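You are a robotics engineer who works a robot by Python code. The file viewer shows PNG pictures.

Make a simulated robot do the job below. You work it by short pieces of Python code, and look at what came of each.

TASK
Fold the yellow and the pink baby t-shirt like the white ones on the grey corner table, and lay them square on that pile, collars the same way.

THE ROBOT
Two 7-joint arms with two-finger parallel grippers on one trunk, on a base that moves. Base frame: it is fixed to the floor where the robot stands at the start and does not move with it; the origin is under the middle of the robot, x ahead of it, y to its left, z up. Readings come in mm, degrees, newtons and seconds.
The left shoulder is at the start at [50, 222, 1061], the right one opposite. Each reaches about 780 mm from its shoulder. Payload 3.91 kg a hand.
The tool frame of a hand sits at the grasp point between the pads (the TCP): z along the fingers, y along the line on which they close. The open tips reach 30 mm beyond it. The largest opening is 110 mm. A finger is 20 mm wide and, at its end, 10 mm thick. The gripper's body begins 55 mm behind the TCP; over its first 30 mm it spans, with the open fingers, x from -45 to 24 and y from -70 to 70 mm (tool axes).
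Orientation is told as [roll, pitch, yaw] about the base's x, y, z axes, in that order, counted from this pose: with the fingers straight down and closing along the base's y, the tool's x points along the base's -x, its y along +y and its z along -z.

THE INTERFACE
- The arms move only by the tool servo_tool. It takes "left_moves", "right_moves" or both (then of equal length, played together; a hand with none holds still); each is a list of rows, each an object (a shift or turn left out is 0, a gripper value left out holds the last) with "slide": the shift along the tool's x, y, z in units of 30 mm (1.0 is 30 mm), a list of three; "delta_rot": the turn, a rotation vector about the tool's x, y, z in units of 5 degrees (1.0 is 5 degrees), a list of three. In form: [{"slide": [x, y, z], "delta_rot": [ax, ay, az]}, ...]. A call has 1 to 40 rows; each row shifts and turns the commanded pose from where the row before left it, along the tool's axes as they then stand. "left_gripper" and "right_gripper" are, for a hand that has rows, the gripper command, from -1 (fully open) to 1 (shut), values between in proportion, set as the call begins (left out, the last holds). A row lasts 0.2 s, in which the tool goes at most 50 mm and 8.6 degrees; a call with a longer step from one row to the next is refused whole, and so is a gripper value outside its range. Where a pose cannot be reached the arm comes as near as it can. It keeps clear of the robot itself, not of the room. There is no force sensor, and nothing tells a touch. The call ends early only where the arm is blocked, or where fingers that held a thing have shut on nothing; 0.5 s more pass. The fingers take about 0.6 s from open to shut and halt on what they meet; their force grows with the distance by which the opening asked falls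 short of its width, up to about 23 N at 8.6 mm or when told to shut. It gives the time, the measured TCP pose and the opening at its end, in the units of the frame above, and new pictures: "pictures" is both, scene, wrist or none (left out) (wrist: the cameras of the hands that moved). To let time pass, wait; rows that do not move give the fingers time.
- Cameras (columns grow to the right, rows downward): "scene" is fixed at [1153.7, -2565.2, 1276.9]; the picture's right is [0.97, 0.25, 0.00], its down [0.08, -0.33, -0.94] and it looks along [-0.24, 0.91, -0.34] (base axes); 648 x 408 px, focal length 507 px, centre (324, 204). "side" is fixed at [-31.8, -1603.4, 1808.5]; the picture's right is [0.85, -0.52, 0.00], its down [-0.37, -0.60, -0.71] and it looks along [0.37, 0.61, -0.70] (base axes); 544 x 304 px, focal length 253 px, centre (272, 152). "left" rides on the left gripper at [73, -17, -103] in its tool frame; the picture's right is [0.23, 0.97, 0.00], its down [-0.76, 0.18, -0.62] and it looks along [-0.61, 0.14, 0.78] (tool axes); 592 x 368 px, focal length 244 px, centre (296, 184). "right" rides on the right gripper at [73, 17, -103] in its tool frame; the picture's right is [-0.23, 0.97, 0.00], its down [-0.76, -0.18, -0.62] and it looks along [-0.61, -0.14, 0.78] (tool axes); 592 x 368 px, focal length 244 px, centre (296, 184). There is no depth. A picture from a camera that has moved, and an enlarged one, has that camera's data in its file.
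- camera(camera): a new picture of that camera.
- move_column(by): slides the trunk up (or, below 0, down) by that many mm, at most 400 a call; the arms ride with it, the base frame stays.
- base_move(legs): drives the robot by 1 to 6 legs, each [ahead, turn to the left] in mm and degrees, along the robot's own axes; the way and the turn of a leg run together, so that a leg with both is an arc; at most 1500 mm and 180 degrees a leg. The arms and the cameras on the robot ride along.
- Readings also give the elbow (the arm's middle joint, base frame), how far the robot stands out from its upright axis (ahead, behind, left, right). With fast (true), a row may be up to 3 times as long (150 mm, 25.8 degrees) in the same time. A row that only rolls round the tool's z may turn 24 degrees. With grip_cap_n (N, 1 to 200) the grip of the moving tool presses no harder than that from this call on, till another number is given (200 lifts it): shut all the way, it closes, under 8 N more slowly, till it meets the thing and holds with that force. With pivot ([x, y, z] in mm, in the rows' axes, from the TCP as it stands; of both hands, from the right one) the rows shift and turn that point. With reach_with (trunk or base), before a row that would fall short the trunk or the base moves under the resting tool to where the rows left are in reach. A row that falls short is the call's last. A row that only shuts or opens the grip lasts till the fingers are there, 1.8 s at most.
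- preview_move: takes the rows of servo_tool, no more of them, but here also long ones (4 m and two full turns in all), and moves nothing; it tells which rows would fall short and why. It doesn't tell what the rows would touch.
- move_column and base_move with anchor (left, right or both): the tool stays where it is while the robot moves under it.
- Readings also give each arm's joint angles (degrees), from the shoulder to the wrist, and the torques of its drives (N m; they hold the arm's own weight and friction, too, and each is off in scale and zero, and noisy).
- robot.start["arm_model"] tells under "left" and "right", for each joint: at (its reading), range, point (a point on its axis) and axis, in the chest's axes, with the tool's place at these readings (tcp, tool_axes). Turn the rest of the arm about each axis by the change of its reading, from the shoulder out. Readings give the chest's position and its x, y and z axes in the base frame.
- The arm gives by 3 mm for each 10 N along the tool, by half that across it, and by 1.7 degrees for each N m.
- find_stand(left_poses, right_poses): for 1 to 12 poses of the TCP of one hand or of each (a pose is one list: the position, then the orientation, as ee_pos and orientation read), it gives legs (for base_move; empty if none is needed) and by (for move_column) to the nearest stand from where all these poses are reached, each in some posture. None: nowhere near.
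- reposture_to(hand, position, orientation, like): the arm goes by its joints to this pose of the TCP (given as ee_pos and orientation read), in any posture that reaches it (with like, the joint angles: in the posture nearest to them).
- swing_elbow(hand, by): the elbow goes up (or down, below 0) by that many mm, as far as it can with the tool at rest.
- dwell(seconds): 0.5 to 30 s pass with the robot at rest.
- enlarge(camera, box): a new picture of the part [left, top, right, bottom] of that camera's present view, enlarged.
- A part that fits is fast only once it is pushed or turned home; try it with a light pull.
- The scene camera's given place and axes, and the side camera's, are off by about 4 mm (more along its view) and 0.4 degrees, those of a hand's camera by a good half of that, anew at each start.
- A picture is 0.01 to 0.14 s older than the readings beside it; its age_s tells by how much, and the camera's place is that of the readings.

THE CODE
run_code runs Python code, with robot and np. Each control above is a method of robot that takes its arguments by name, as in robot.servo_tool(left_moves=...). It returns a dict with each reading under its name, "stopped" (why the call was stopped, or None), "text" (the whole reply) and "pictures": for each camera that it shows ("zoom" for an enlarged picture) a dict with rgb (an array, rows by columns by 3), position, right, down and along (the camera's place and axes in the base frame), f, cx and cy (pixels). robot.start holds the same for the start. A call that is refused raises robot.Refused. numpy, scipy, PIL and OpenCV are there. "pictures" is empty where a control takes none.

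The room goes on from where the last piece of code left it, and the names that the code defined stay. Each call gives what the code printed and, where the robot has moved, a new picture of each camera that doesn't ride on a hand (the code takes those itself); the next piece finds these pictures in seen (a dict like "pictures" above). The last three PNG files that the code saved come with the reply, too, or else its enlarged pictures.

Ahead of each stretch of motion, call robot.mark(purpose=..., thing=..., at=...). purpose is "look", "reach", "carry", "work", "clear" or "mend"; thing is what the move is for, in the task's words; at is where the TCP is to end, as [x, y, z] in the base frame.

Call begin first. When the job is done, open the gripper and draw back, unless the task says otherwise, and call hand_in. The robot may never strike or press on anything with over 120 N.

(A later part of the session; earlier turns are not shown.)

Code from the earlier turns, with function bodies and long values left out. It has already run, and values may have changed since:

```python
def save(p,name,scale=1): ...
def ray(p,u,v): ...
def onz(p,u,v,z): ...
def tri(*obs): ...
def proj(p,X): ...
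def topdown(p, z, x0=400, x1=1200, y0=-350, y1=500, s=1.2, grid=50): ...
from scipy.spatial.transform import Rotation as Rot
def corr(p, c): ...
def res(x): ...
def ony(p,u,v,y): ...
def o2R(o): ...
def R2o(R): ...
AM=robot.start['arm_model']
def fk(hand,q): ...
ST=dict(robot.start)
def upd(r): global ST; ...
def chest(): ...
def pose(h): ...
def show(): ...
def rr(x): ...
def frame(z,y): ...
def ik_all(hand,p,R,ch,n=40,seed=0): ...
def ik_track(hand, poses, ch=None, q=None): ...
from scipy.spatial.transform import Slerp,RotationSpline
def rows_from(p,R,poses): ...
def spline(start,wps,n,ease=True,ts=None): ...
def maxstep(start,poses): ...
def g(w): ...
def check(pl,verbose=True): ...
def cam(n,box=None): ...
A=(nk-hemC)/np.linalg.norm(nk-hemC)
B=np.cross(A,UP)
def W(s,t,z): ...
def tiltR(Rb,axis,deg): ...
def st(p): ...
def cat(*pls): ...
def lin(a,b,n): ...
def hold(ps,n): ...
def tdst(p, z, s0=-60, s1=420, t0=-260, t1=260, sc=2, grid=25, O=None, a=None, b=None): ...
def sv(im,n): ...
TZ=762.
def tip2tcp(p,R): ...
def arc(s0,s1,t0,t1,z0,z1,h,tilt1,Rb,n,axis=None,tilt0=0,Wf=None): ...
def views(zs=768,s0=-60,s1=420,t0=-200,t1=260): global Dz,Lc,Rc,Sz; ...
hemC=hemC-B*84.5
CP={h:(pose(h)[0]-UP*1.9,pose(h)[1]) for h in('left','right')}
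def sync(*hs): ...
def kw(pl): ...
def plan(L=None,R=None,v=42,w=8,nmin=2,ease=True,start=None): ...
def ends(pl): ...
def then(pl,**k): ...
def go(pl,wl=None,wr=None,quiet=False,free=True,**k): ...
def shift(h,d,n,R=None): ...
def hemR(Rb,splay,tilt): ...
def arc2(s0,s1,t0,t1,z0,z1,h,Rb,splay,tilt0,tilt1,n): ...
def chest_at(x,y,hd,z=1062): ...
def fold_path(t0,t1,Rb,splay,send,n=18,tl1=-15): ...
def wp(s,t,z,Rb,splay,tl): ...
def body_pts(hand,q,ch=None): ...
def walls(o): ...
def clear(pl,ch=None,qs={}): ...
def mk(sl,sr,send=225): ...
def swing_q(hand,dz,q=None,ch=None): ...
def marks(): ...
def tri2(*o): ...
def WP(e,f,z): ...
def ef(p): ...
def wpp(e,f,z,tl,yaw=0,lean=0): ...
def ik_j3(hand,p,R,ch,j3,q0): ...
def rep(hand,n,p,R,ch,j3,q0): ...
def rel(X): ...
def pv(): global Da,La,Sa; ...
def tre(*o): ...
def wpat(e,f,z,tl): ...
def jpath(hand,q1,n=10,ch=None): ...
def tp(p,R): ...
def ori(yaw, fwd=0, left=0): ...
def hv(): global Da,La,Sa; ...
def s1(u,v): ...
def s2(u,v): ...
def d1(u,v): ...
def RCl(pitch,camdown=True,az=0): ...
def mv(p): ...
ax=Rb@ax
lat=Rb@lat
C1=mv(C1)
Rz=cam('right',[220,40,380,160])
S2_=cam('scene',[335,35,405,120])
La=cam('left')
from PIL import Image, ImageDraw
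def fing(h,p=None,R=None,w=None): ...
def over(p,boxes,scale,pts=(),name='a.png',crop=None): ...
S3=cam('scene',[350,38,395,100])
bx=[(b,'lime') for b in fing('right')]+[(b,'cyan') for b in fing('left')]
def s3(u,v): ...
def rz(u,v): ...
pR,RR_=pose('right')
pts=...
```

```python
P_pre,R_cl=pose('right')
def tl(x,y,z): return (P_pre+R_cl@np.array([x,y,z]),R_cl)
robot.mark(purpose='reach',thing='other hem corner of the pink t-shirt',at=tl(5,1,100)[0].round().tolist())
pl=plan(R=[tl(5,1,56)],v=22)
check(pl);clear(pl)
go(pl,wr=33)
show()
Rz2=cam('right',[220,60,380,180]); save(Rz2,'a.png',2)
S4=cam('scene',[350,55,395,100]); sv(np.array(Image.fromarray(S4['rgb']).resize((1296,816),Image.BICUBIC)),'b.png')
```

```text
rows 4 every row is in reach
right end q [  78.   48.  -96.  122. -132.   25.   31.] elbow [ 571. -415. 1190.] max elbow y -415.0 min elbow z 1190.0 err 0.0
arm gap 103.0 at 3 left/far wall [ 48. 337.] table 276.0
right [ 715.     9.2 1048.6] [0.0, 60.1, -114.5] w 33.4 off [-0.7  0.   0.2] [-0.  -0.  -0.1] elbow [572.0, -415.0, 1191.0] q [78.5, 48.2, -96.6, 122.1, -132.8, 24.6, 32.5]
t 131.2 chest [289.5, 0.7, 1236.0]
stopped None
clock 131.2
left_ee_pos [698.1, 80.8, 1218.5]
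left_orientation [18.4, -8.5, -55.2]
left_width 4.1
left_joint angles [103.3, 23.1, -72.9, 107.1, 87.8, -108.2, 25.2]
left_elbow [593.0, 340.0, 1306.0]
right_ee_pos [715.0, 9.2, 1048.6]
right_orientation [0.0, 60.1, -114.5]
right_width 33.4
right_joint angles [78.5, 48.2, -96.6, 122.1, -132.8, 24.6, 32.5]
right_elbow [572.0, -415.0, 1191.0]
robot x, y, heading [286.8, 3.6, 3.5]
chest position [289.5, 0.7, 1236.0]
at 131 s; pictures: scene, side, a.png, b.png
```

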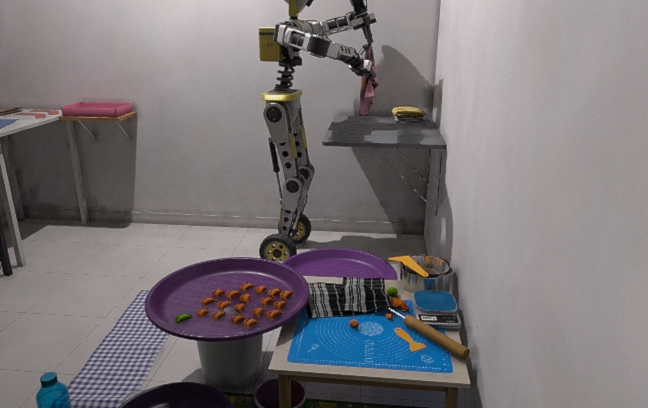

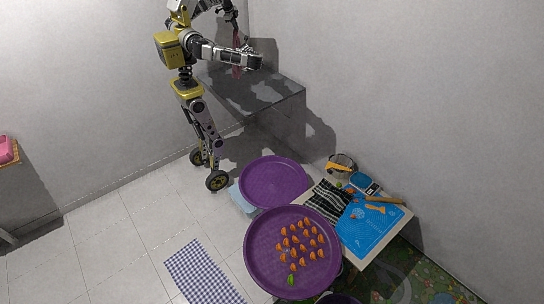

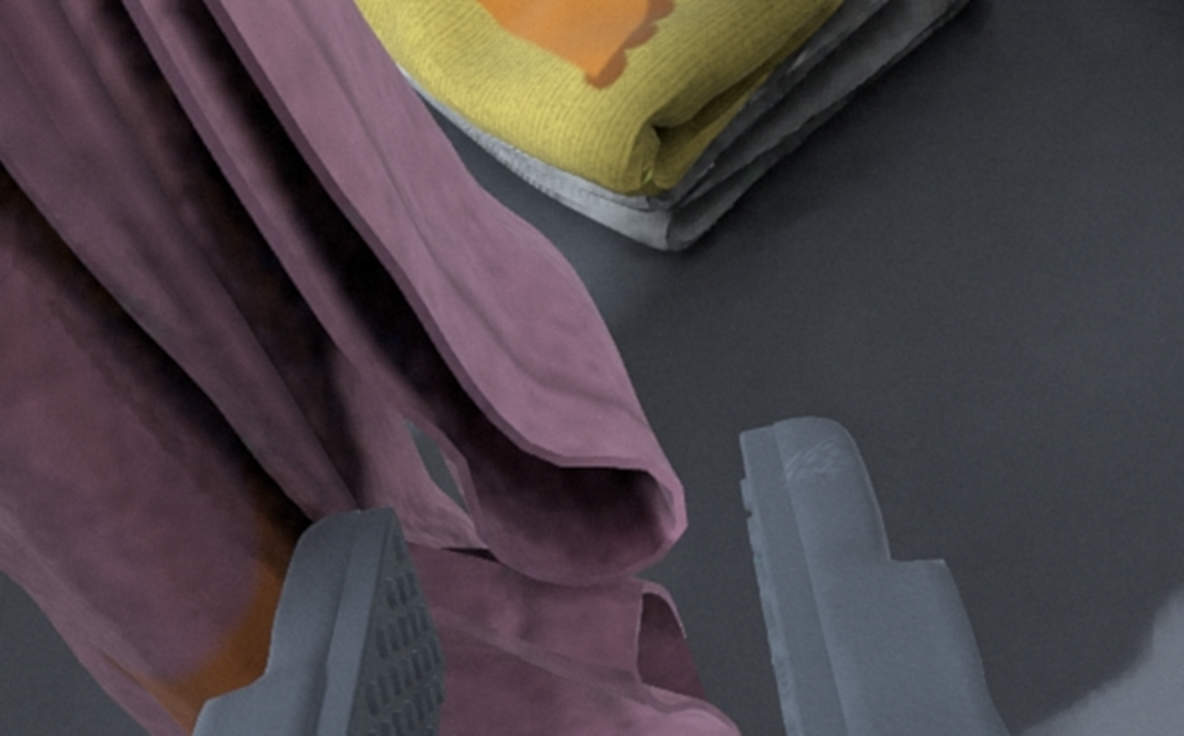

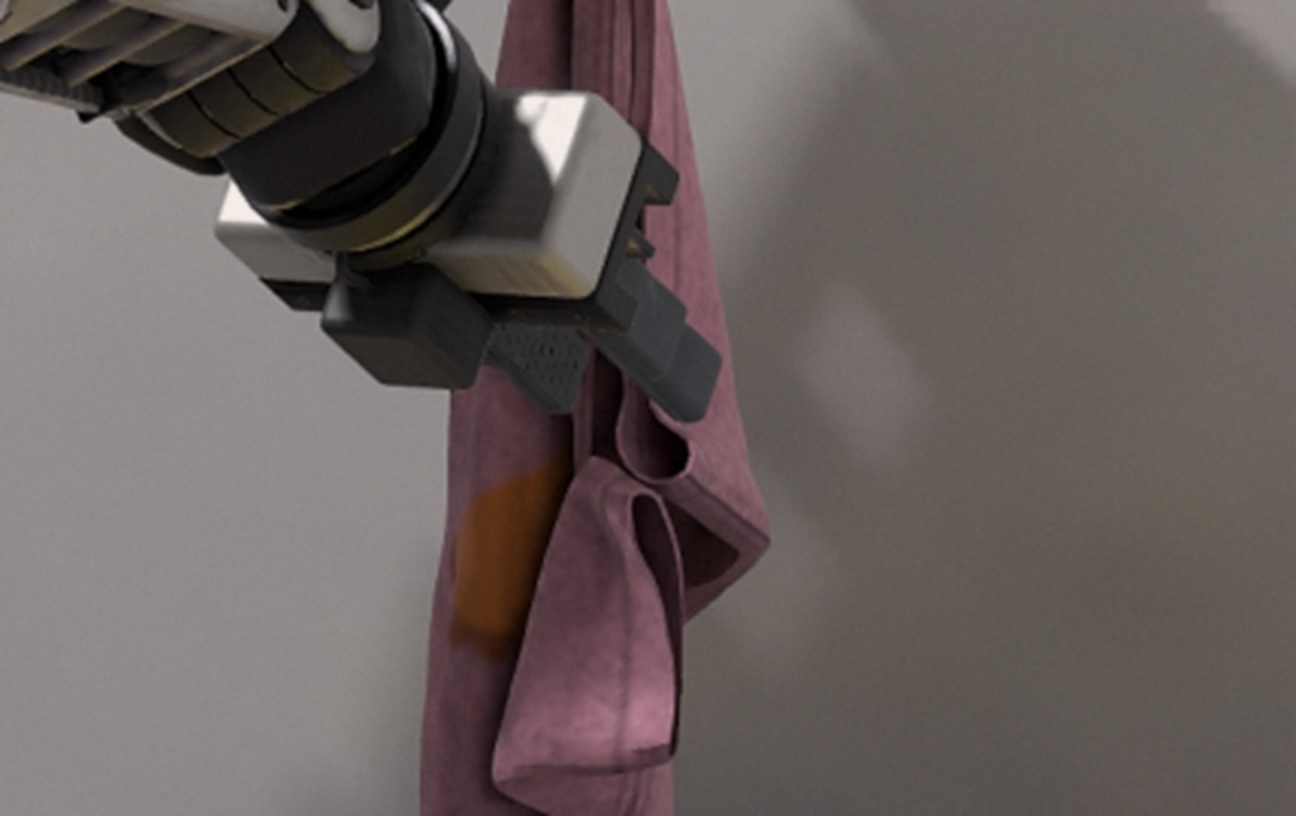

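```python
pR,RR_=pose('right')
pts={'o1':((630,382),(650,470)),'o2':((656,403),(682,485)),'o3':((658,432),(686,525)),'kink':((530,368),(535,447)),'kink2':((558,376),(562,460)),'cuff':((622,497),(642,590))}
for k,(a,b) in pts.items():
    X,e=tri((Rz,a[0]/2,a[1]/2),(Rz2,b[0]/2,b[1]/2));print(k,X,e,'tool',(RR_.T@(X-pR)).round(1))
def ontz(p,u,v,z):
    o,d=ray(p,u,v);o=RR_.T@(o-pR);d=RR_.T@d;return (o+d*(z-o[2])/d[2]).round(1)
for z in(47,50,53): print(z,'inner',ontz(Rz2,478/2,520/2,z),ontz(Rz2,455/2,455/2,z),ontz(Rz2,410/2,420/2,z),'outer',ontz(Rz2,686/2,510/2,z))
print('tipL',ontz(Rz2,395/2,510/2,28),'tipR',ontz(Rz2,742/2,435/2,28))
```

```text
o1 [ 740.6   45.9 1013.2] [0.1, 0.1] tool [-8.7  8.1 55.8]
o2 [ 744.5   47.3 1003.9] [0.0, 0.0] tool [-15.4  11.   62.9]
o3 [ 741.5   41.3 1005.6] [0.0, 0.0] tool [-17.2  10.8  56.3]
kink [ 730.8   57.8 1012.8] [0.4, 0.4] tool [-5.7 -5.8 61.9]
kink2 [ 732.8   53.3 1013.8] [0.0, 0.0] tool [-6.5 -2.1 58.5]
cuff [734.2  43.7 993.1] [0.1, 0.1] tool [-28.5   3.2  61.8]
47 inner [ -6.  -11.8  47. ] [  2.5 -12.2  47. ] [  7.6 -15.8  47. ] outer [-10.   11.5  47. ]
50 inner [ -7.6 -12.4  50. ] [  1.  -12.7  50. ] [  6.3 -16.5  50. ] outer [-11.7  11.4  50. ]
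53 inner [ -9.2 -13.   53. ] [ -0.4 -13.3  53. ] [  5.  -17.1  53. ] outer [-13.4  11.3  53. ]
tipL [  7.  -15.8  28. ] tipR [ 7.3 19.  28. ]
at 131 s; pictures: none, as the robot has not moved
```

```python
Rr=tiltR(RR_,RR_[:,2],-10)
w1=(pR+RR_@np.array([0,-3,14]),tiltR(RR_,RR_[:,2],-8));w2=(pR+RR_@np.array([0,-3,48]),Rr)
pl={'right':lin(CP['right'],w1,1)+lin(w1,w2,2)}
check(pl);clear(pl)
go(pl)
Rz3=cam('right',[220,60,380,180]); save(Rz3,'a.png',2)
S4=cam('scene',[350,55,395,100]); save(S4,'b.png',2)
```

```text
rows 3 every row is in reach
right end q [  76.   39.  -97.  114. -140.   25.   29.] elbow [ 597. -377. 1175.] max elbow y -377.0 min elbow z 1175.0 err 0.0
arm gap 72.0 at 2 left/far wall [ 48. 316.] table 252.0
right [ 729.5   47.9 1024.8] [17.0, 58.7, -94.7] w 33.4 off [-0.  -0.4  0.1] [ 0.1 -0.1  0.2] elbow [597.0, -378.0, 1177.0] q [76.4, 39.2, -97.8, 114.4, -140.3, 24.0, 28.8]
t 132.2 chest [289.4, 0.7, 1236.4]
at 133 s; pictures: scene, side, a.png, b.png
```

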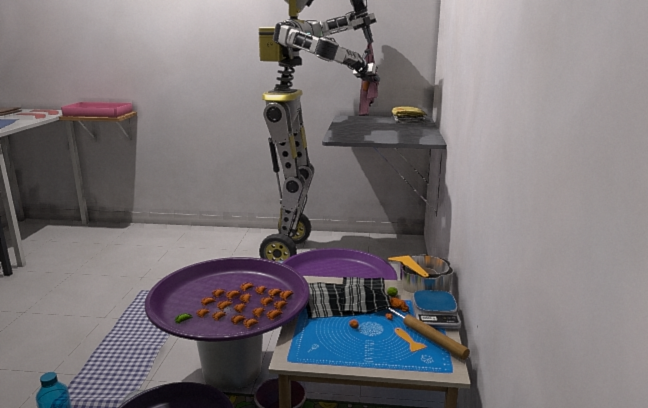

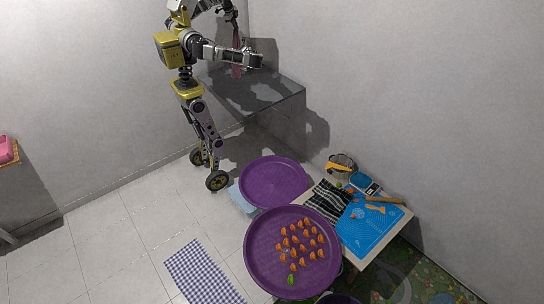

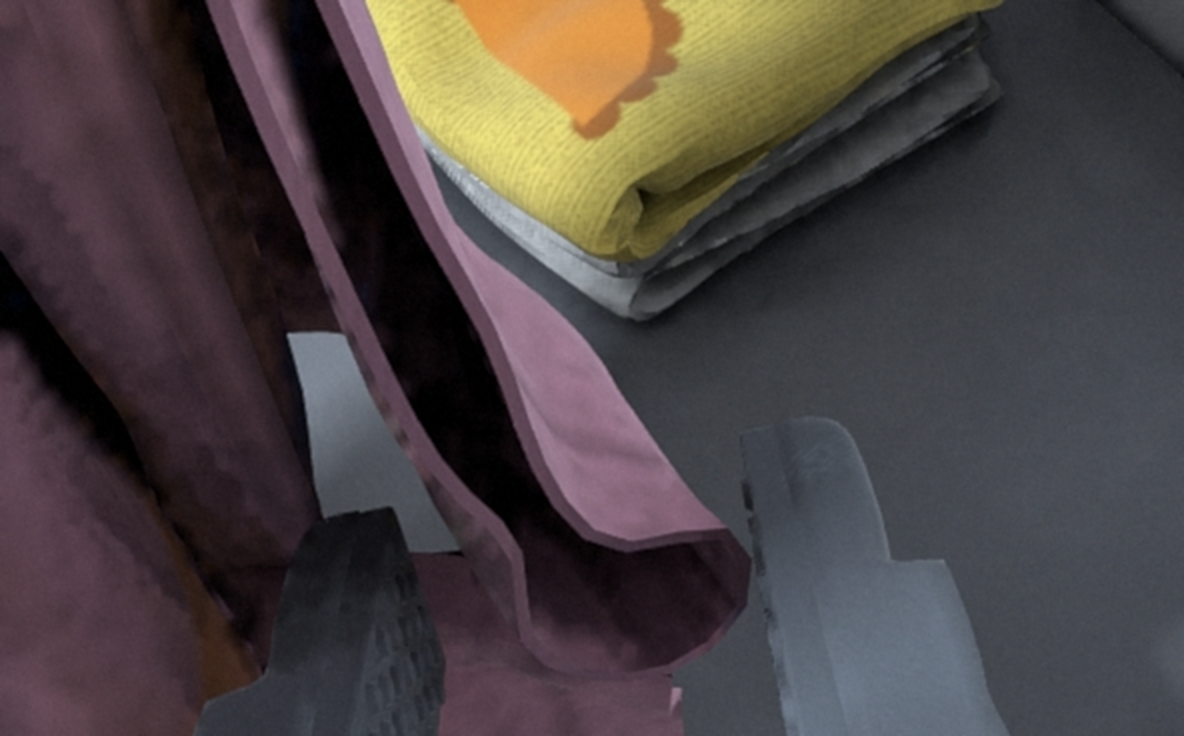

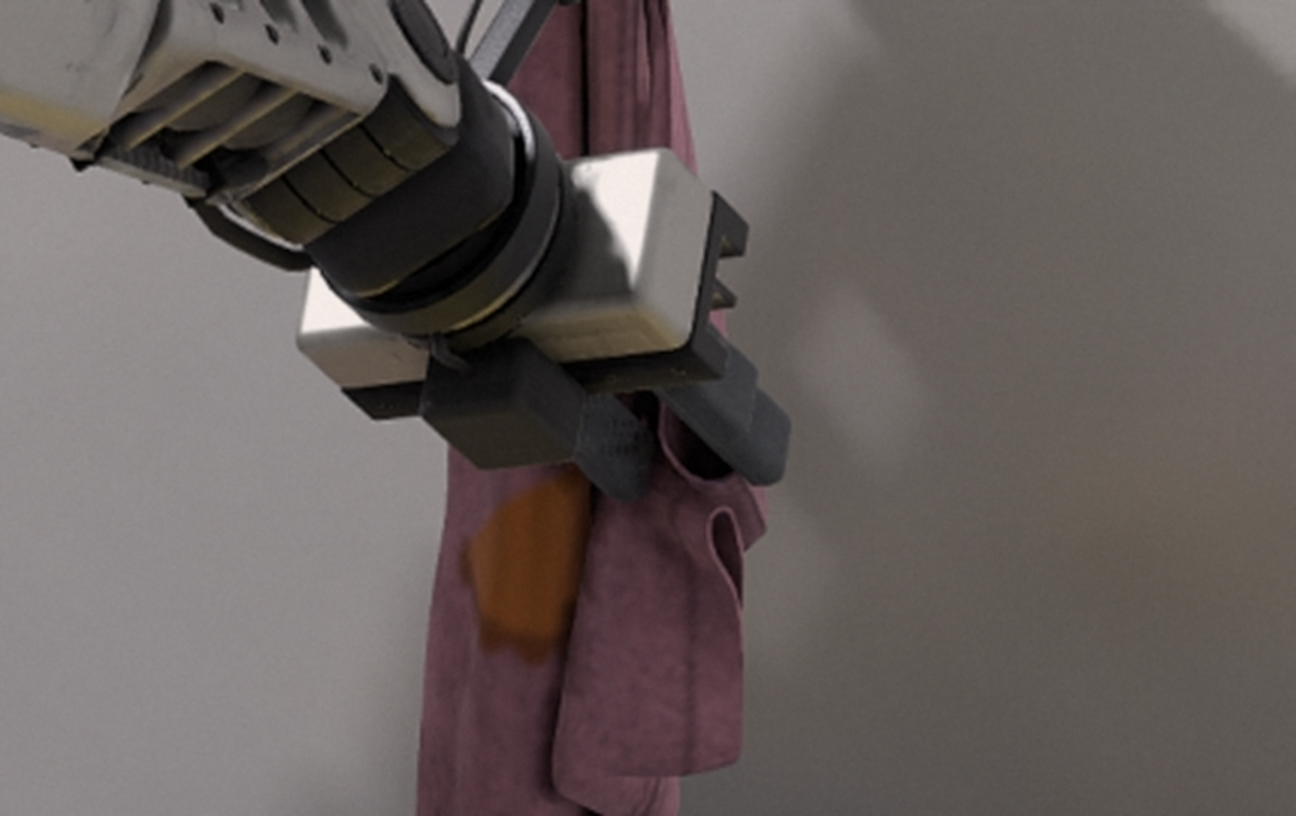

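```python
pR,RR_=pose('right')
Rz3=cam('right',[220,80,380,200]); save(Rz3,'a.png',2)
S4=cam('scene',[360,66,385,88]); 
print(S4['f'])
over(S4,[(b,'lime') for b in fing('right')],2,name='b.png')
Lz=cam('left',[130,20,330,160]); save(Lz,'c.png',2)
```

```text
8117.6
at 135 s; pictures: a.png, b.png, c.png
```

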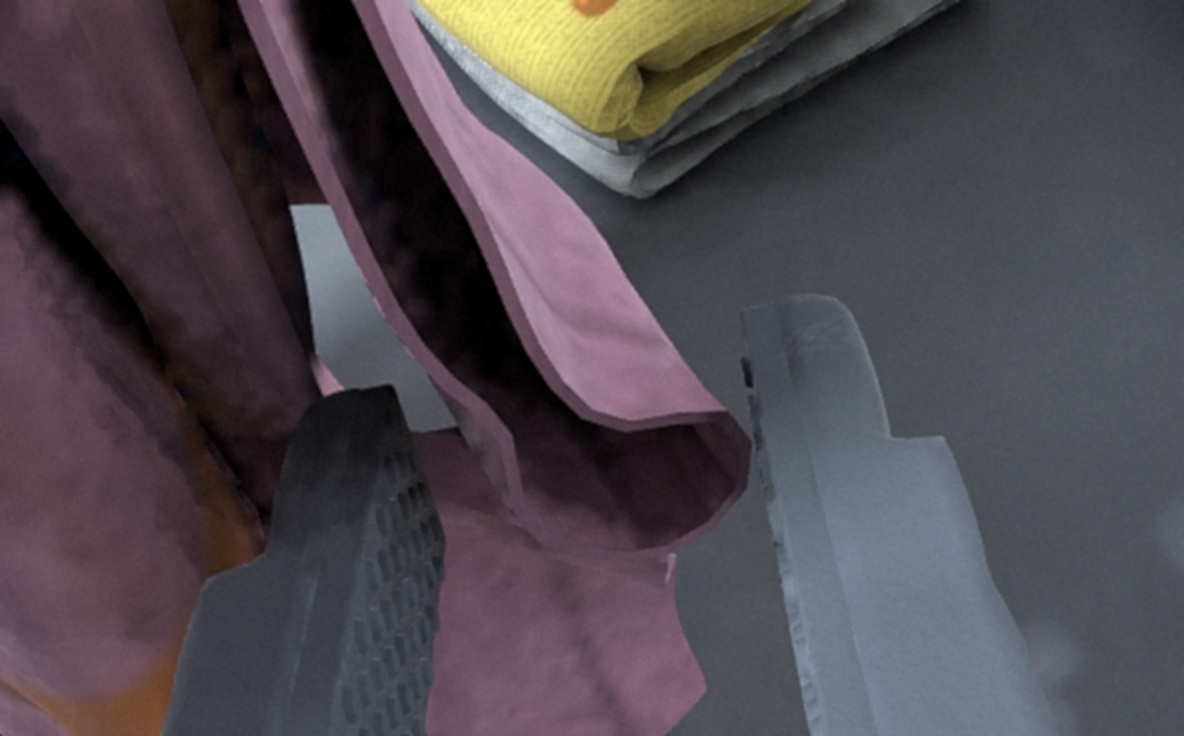

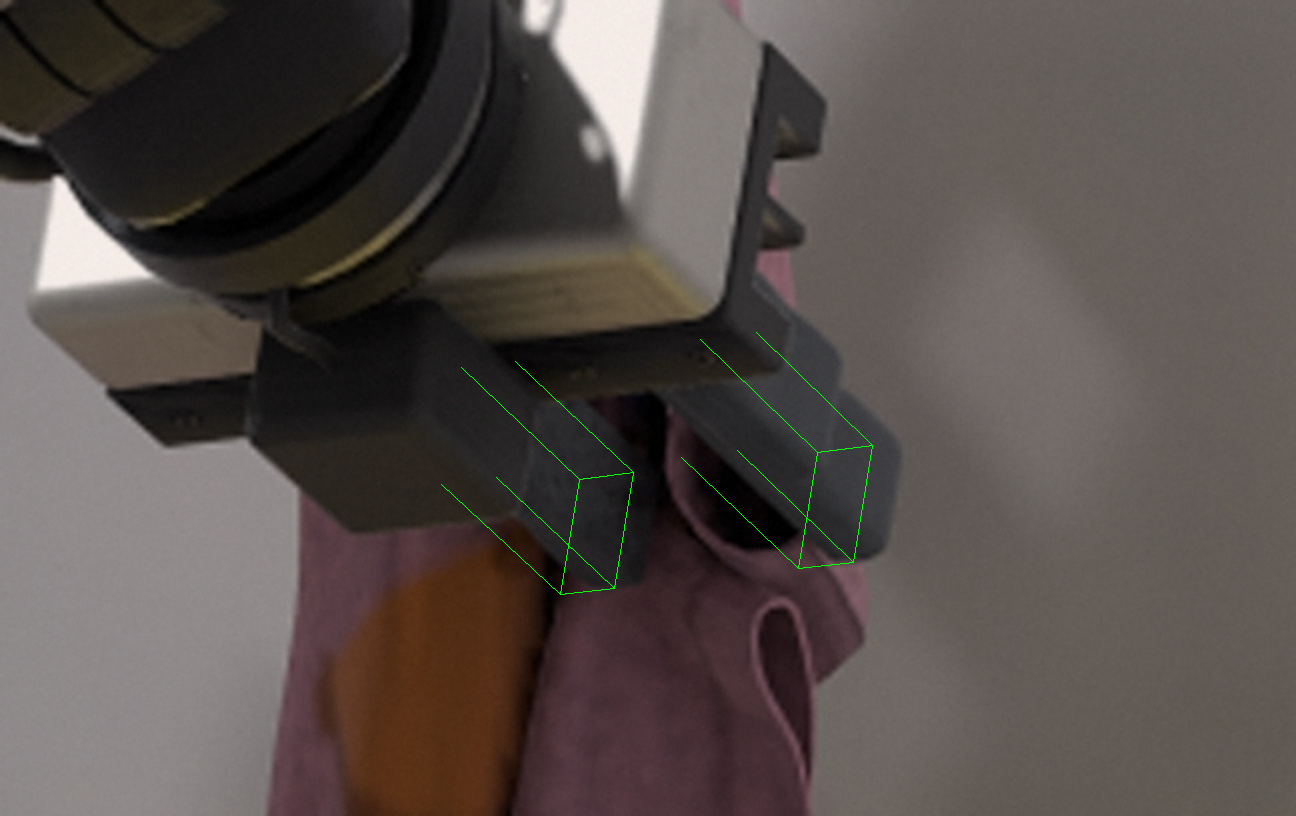

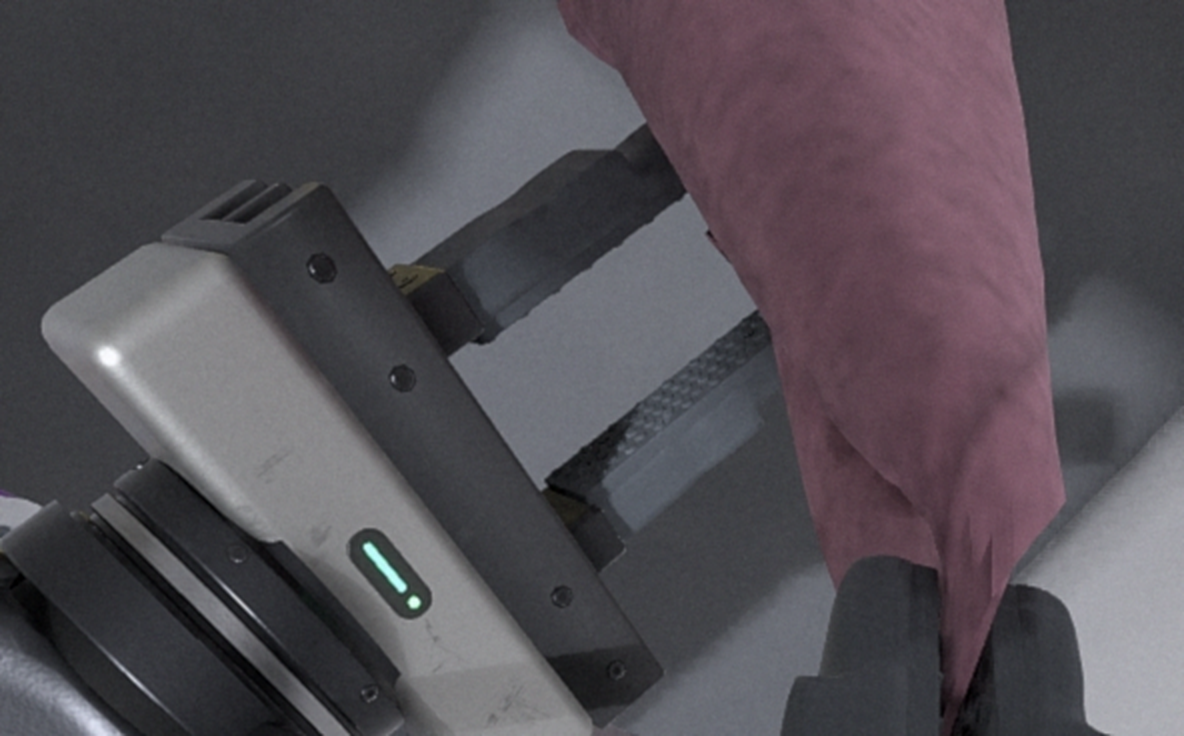

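```python
def s4(u,v): return (S4,(u-30)/2,(v+6)/2)
def rz3(u,v): return (Rz3,(u-14)/2,(v-5)/2)
pts={'bottom':((760,552),(630,552)),'inner':((670,470),(512,440)),'inner low':((700,525),(530,530)),'cuff':((780,598),(670,560)),'sleevetop':((665,520),(430,435))}
for k,(a,b) in pts.items():
    X,e=tri(s4(*a),rz3(*b));print(k,X,e,'tool',(RR_.T@(X-pR)).round(1))
```

```text
bottom [ 742.    58.  1004.8] [2.8, 2.8] tool [-11.3   5.3  22.4]
inner [ 730.2   66.8 1017.5] [1.8, 1.8] tool [ 3.6 -6.6 18.8]
inner low [ 732.4   62.7 1008.6] [1.8, 1.8] tool [-6.1 -4.6 20.8]
cuff [746.   58.  997.9] [2.2, 2.2] tool [-17.1   8.   27.3]
sleevetop [ 726.2   76.9 1008.2] [0.1, 0.1] tool [  0.7 -15.1  30. ]
at 135 s; pictures: none, as the robot has not moved
```

```python
w1=(pR+RR_@np.array([8,4,9]),RR_)
pl={'right':lin(CP['right'],w1,2)}
go(pl)
pR,RR_=pose('right')
Rz3=cam('right',[220,80,380,200]); save(Rz3,'a.png',2)
S4=cam('scene',[360,66,385,88]); 
over(S4,[(b,'lime') for b in fing('right')],2,name='b.png')
```

```text
right [ 737.    58.1 1027.5] [16.9, 58.7, -94.8] w 33.4 off [ 0.2  0.3 -0.3] [ 0.   0.1 -0. ] elbow [603.0, -368.0, 1178.0] q [77.2, 37.0, -97.8, 112.2, -138.7, 24.1, 28.4]
t 135.2 chest [289.6, 0.9, 1236.4]
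at 136 s; pictures: scene, side, a.png, b.png
```

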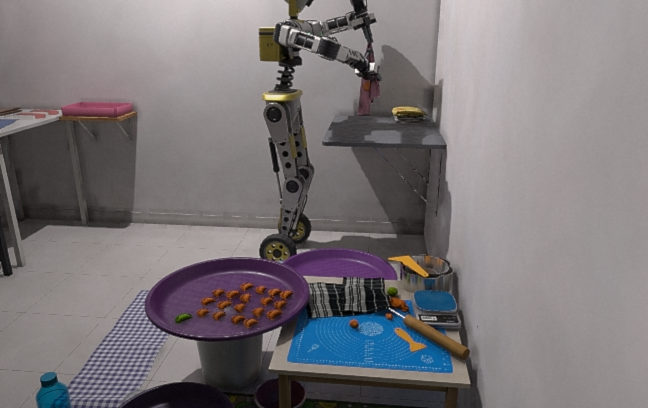

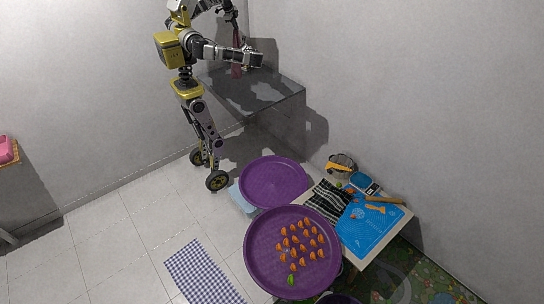

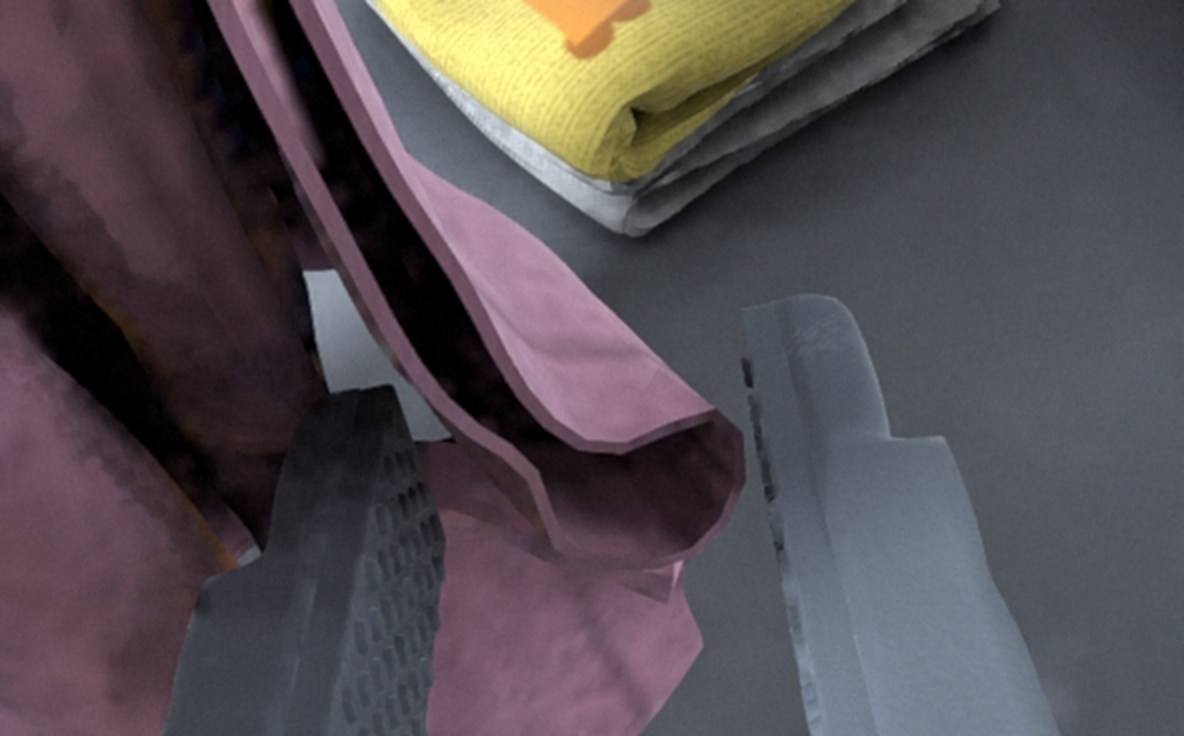

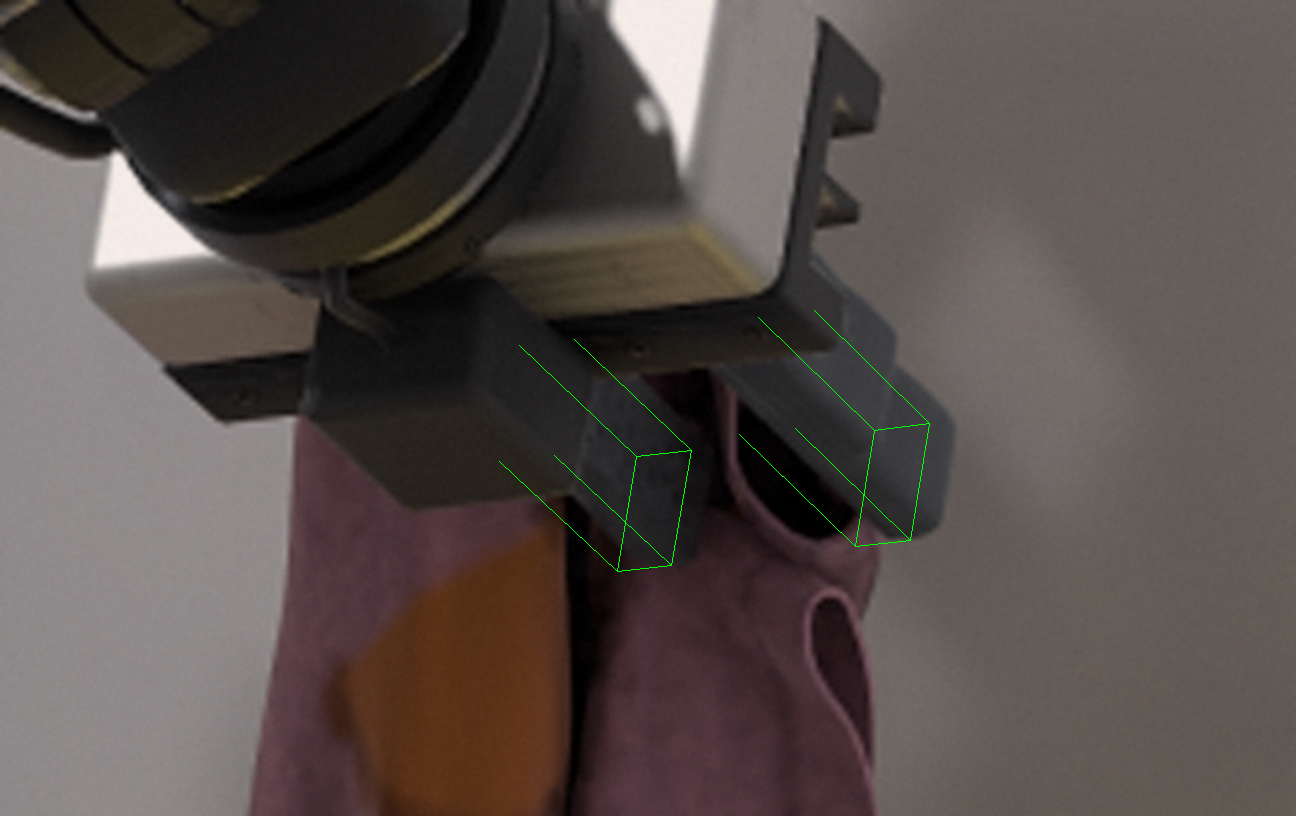

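```python
w1=(pR+np.array([-2,-2,11]),RR_)
pl={'right':lin(CP['right'],w1,2)}
go(pl)
pR,RR_=pose('right')
Rz3=cam('right',[220,80,380,200]); save(Rz3,'a.png',2)
S4=cam('scene',[360,66,385,88]); 
over(S4,[(b,'lime') for b in fing('right')],2,name='b.png')
```

```text
right [ 734.5   55.8 1038.2] [16.9, 58.7, -94.9] w 33.4 off [-0.5 -0.3 -0.3] [ 0.   0.  -0.1] elbow [603.0, -371.0, 1184.0] q [78.5, 37.7, -97.4, 113.7, -137.4, 25.0, 28.3]
t 137.0 chest [289.4, 0.7, 1236.4]
at 138 s; pictures: scene, side, a.png, b.png
```

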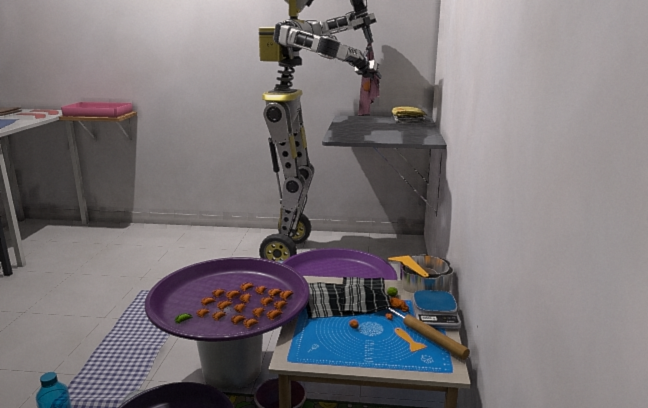

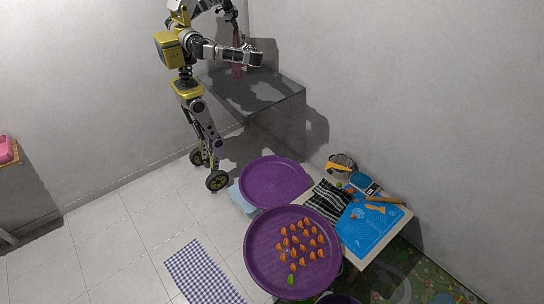

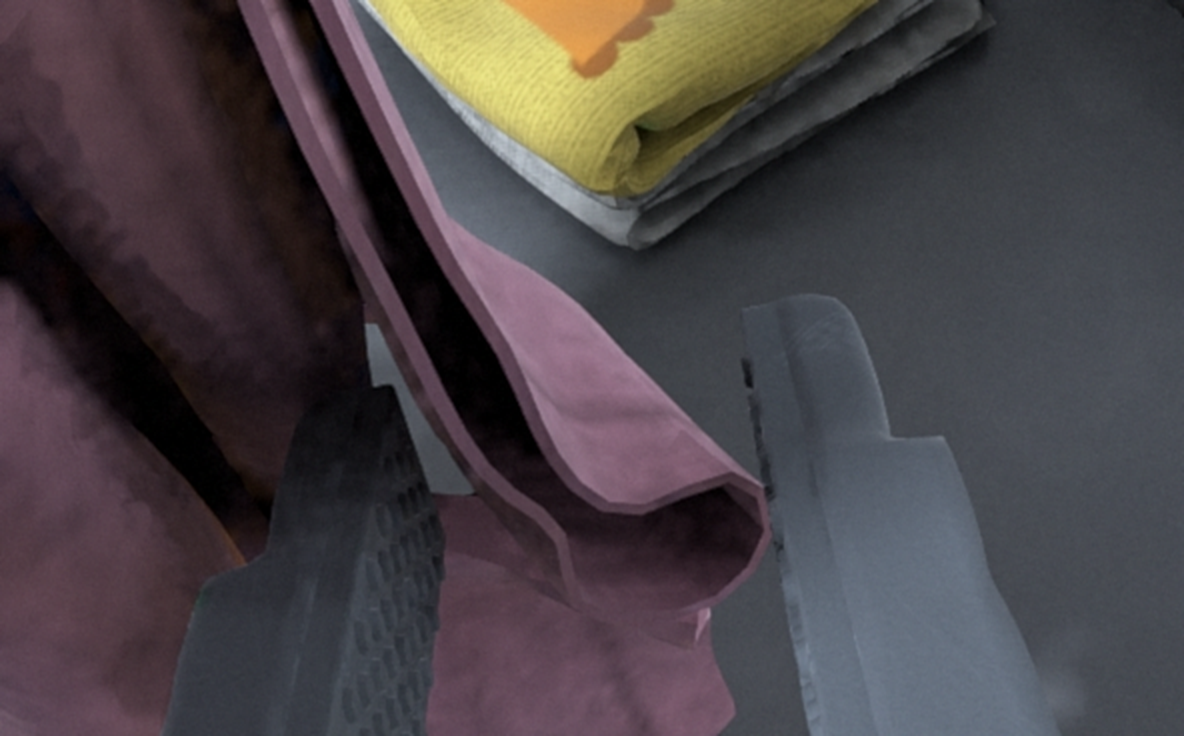

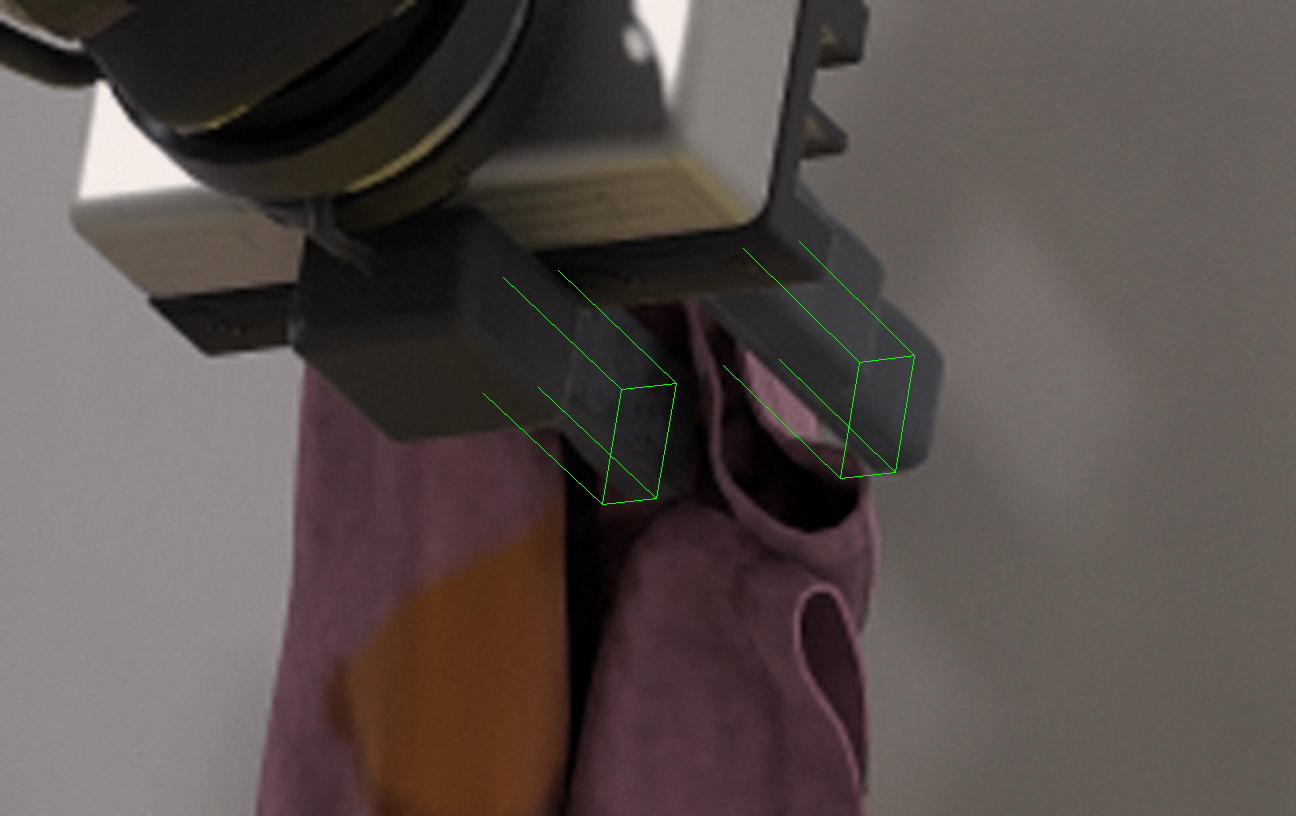

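```python
pts={'bottom':((810,535),(650,617)),'inner':((714,435),(558,535)),'inner up':((705,360),(490,470)),'okink':((790,445),(612,508)),'cuff':((822,588),(700,612)),'sleevetop':((690,505),(445,497))}
for k,(a,b) in pts.items():
    X,e=tri(s4(*a),rz3(*b));print(k,X,e,'tool',(RR_.T@(X-pR)).round(1))
```

```text
bottom [ 748.1   62.9 1006.9] [3.8, 3.8] tool [-22.5   5.6  26.1]
inner [ 736.2   67.5 1022.8] [1.1, 1.1] tool [-7.  -4.6 17.5]
inner up [ 732.8   71.5 1033.8] [0.1, 0.1] tool [ 4.3 -7.4 14. ]
okink [ 745.5   69.6 1020.7] [1.7, 1.7] tool [-7.3  3.1 23.6]
cuff [752.6  63.1 999.3] [1.5, 1.5] tool [-28.7   8.6  31.6]
sleevetop [ 729.7   83.4 1010.1] [0.5, 0.5] tool [ -9.9 -17.8  34. ]
at 138 s; pictures: none, as the robot has not moved
```

```python
w1=(pR+RR_@np.array([0,-2,2]),RR_)
pl={'right':hold(lin(CP['right'],w1,2),3)}
go(pl,wr=0,grip_cap_n=15)
pR,RR_=pose('right')
Rz3=cam('right',[220,80,380,200]); save(Rz3,'a.png',2)
S4=cam('scene',[360,66,385,88]); 
over(S4,[(b,'lime') for b in fing('right')],2,name='b.png')
```

```text
right [ 734.1   58.5 1037.1] [16.9, 58.6, -94.8] w 3.0 off [0.7 0.5 0.2] [-0.1  0.   0.1] elbow [604.0, -369.0, 1183.0] q [78.1, 37.2, -97.1, 113.5, -137.8, 25.4, 28.5]
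t 138.8 chest [289.5, 0.7, 1236.4]
at 140 s; pictures: scene, side, a.png, b.png
```

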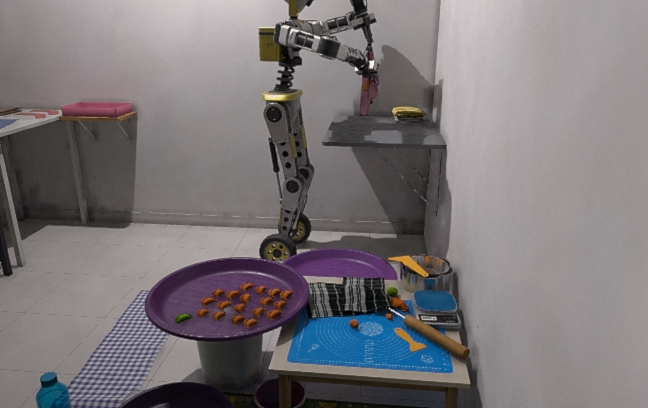

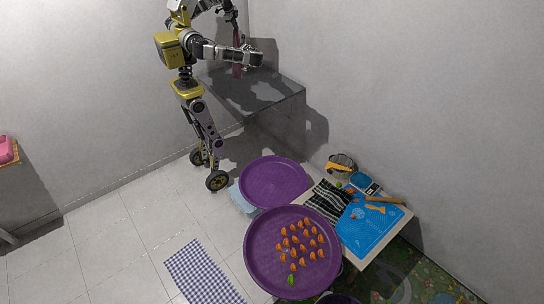

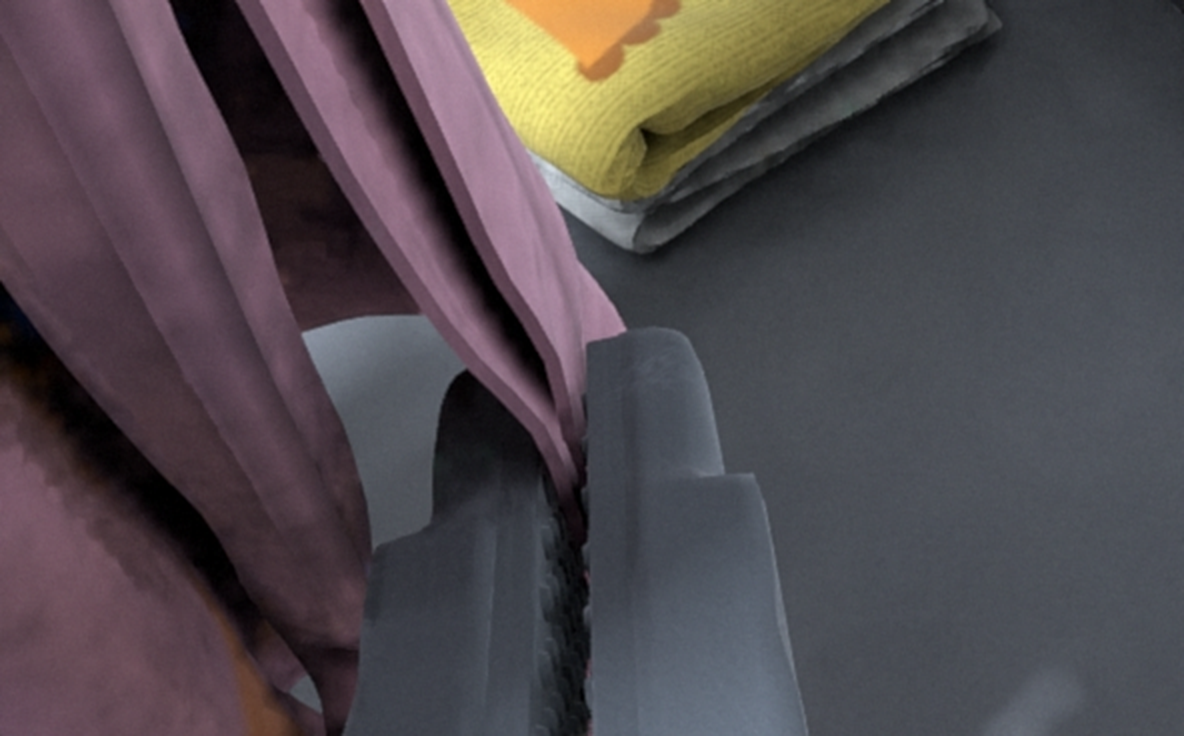

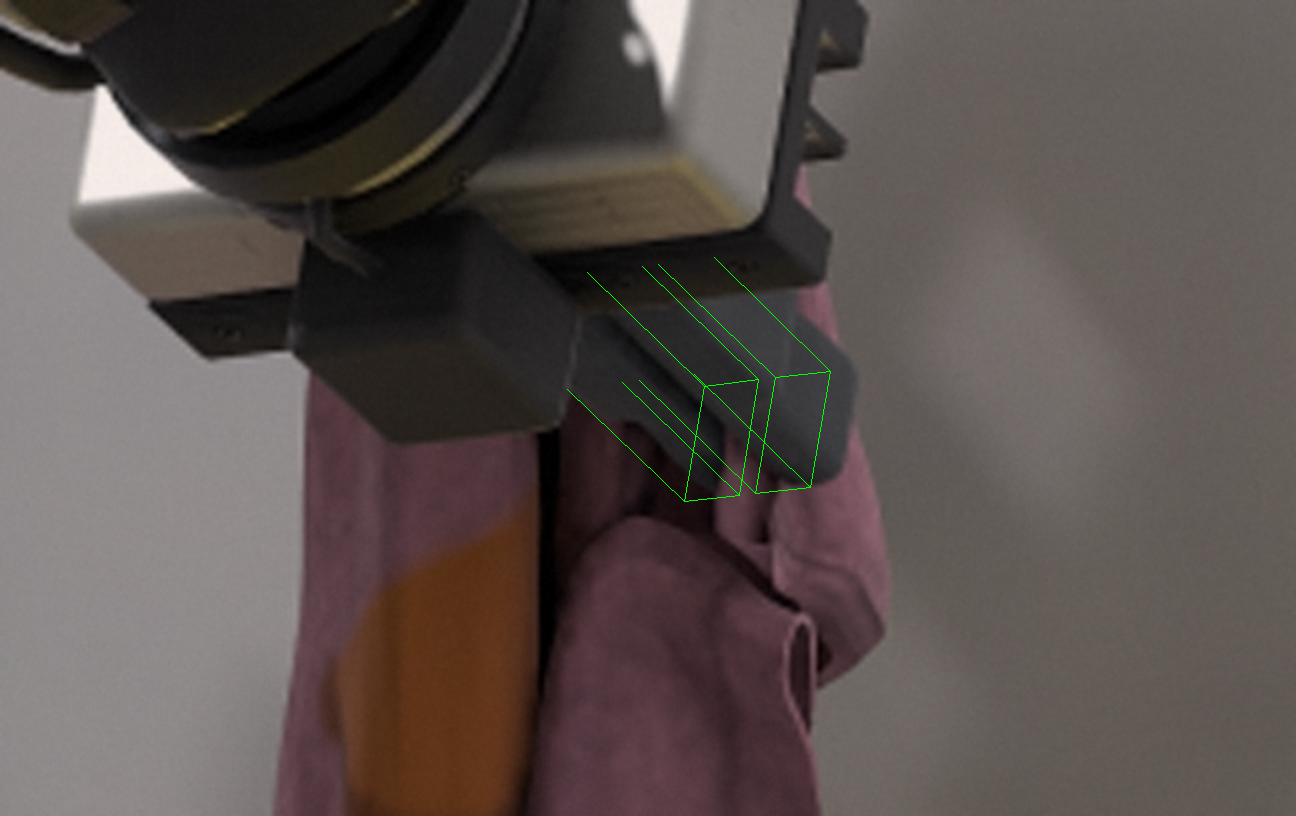

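```python
print(AM['left']['range'],AM['right']['range'])
print('yellow frame',hemC,A,B)
pL,RL_=pose('left');pR,RR_=pose('right')
tL=pL+30*RL_[:,2];tR=pR+30*RR_[:,2]
print(tL,tR,np.linalg.norm(tL-tR),np.linalg.norm(tL-(pR+17*RR_[:,2]+10*RR_[:,0])))
print(RL_.round(2),RR_.round(2))
```

```text
[[-66.0, 170.0], [-23.0, 147.0], [-147.0, 147.0], [2.0, 144.0], [-164.0, 164.0], [-115.0, 115.0], [-172.0, 172.0]] [[-66.0, 170.0], [-23.0, 147.0], [-147.0, 147.0], [2.0, 144.0], [-164.0, 164.0], [-115.0, 115.0], [-172.0, 172.0]]
yellow frame [ 726.84593157 -211.12672775    0.        ] [-0.14114471  0.98998898  0.        ] [ 0.98998898  0.14114471 -0.        ]
[ 708.27717406   82.84930126 1190.24639716] [ 744.84064302   82.18498265 1022.1447272 ] 172.03342705505742 156.57041430178361
[[-0.56  0.75  0.34]
 [ 0.81  0.58  0.06]
 [-0.15  0.31 -0.94]] [[ 0.04  0.93  0.36]
 [ 0.52 -0.33  0.79]
 [ 0.85  0.15 -0.5 ]]
at 140 s; pictures: none, as the robot has not moved
```

```python
def RH(yaw,lean,tilt): return ori(yaw,fwd=lean,left=-tilt)   # lean: fingers ahead (wrist to the robot); tilt: fingers to the right (wrist to the left)
print(RH(0,20,25)[:,2])
def pair(xc,y,z,d,yl,ll,tl_,yr,lr,tr,dy=0): return tp([xc-d/2,y-dy/2,z],RH(yl,ll,tl_)),tp([xc+d/2,y+dy/2,z],RH(yr,lr,tr))
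def evalpl(pl,ch,qs):
    Q={};errs={}
    for h in pl:
        o=ik_track(h,pl[h],ch,qs.get(h));Q[h]=[x[0] for x in o];errs[h]=np.array([x[2] for x in o]).round(0)
    gaps=[];wl=[];tb=[]
    for a,b in zip(Q['left'],Q['right']):
        x=body_pts('left',a,ch);y=body_pts('right',b,ch)
        gaps.append((np.linalg.norm(x[:,None,:3]-y[None,:,:3],axis=2)-x[:,None,3]-y[None,:,3]).min());wl.append(np.minimum(walls(x),walls(y)))
        z=np.vstack([x[:-4],y[:-4]]);tb.append((z[:,2]-z[:,3]).min()-TZ)
    print(' gaps',np.round(gaps).astype(int),'\n err',{h:e.max() for h,e in errs.items()},'walls',np.min(wl,0).round(),'table',round(min(tb)))
    print(' qL',Q['left'][-1].round(),'qR',Q['right'][-1].round(),'\n Lrange',np.min(Q['left'],0).round(),np.max(Q['left'],0).round(),'\n Rrange',np.min(Q['right'],0).round(),np.max(Q['right'],0).round())
    return {h:Q[h][-1] for h in Q}
def spread_path(endL,endR,n=24,d0=None,bulge=0):
    sL,sR=CP['left'],CP['right']
    t0L=sL[0]+30*sL[1][:,2];t1L=endL[0]+30*endL[1][:,2]
    e=lambda P:P[0]+P[1]@np.array([10,0,17])
    v0=e(sR)-t0L;v1=e(endR)-t1L
    a0,a1=v0/np.linalg.norm(v0),v1/np.linalg.norm(v1);th=np.arccos(a0@a1)
    SL=Slerp([0,1],Rot.from_matrix([sL[1],endL[1]]));SR=Slerp([0,1],Rot.from_matrix([sR[1],endR[1]]))
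    L=[];R=[]
    for i in range(1,n+1):
        u=i/n;u=.5*u+.5*(3*u*u-2*u**3)
        t=t0L+(t1L-t0L)*u;a=(np.sin((1-u)*th)*a0+np.sin(u*th)*a1)/np.sin(th)
        dist=np.linalg.norm(v0)*(1-u)+np.linalg.norm(v1)*u-3*np.sin(np.pi*u)
        Rl=SL(u).as_matrix();Rr=SR(u).as_matrix()
        L.append(tp(t,Rl));R.append((t+a*dist-Rr@np.array([10,0,17]),Rr))
    return {'left':L,'right':R},np.linalg.norm(v0),np.linalg.norm(v1)
for (yl,ll,tl_,yr,lr,tr,z) in[(-150,22,30,10,15,10,1200),(-140,25,30,20,15,10,1150),(-160,25,30,0,15,10,1120)]:
    eL,eR=pair(715,-230,z,170,yl,ll,tl_,yr,lr,tr)
    pl,d0,d1=spread_path(eL,eR,20);print((yl,ll,tl_,yr,lr,tr,z),d0.round(),d1.round(),[maxstep(CP[h],pl[h]) for h in pl])
    evalpl(pl,chest(),{})
```

```text
[ 0.34202014 -0.39713126 -0.85165074]
(-150, 22, 30, 10, 15, 10, 1200) 156.0 157.0 [(np.float64(19.109662080199126), np.float64(5.5597760828234035)), (np.float64(22.069155736997338), np.float64(8.413146811903532))]
 gaps [53 50 47 45 45 46 49 54 59 64 64 60 56 53 49 45 41 38 35 32] 
 err {'left': np.float64(0.0), 'right': np.float64(0.0)} walls [ 53. 248.] table 270
 qL [105. -14. -74.  91.  76. -79. -39.] qR [ 122.   45. -101.   94.  -85.   98. -142.] 
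 Lrange [ 103.  -14.  -74.   91.   76. -108.  -39.] [105.  22. -73. 109.  87. -79.  24.] 
 Rrange [  85.   37. -112.   85. -130.   16. -142.] [122.  45. -98. 112. -65.  98.  22.]
(-140, 25, 30, 20, 15, 10, 1150) 156.0 158.0 [(np.float64(19.381887190120278), np.float64(4.941965601134611)), (np.float64(20.441777989326614), np.float64(8.926542638694873))]
 gaps [54 50 48 46 46 48 51 55 59 64 65 60 56 51 47 42 38 35 32 29] 
 err {'left': np.float64(0.0), 'right': np.float64(0.0)} walls [ 53. 247.] table 268
 qL [102. -14. -81.  96.  68. -76. -22.] qR [ 117.   47. -103.   99.  -89.   93. -149.] 
 Lrange [ 102.  -14.  -81.   96.   68. -107.  -22.] [103.  22. -73. 110.  87. -76.  25.] 
 Rrange [  85.   37. -114.   84. -130.   14. -149.] [117.  47. -97. 112. -65.  93.  22.]
(-160, 25, 30, 0, 15, 10, 1120) 156.0 157.0 [(np.float64(19.71171557836039), np.float64(6.08849785800121)), (np.float64(19.69887839385499), np.float64(7.907278879618804))]
 gaps [53 49 46 44 43 45 49 54 59 65 69 68 66 65 63 61 58 56 53 51] 
 err {'left': np.float64(0.0), 'right': np.float64(0.0)} walls [ 53. 249.] table 268
 qL [101. -14. -86.  97.  66. -73. -39.] qR [ 118.   47. -110.  101.  -89.   87. -127.] 
 Lrange [ 101.  -14.  -86.   97.   66. -107.  -39.] [103.  22. -73. 112.  87. -73.  24.] 
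 Rrange [  84.   37. -116.   89. -131.   15. -127.] [ 118.   47. -102.  112.  -68.   87.   23.]
at 140 s; pictures: none, as the robot has not moved
```

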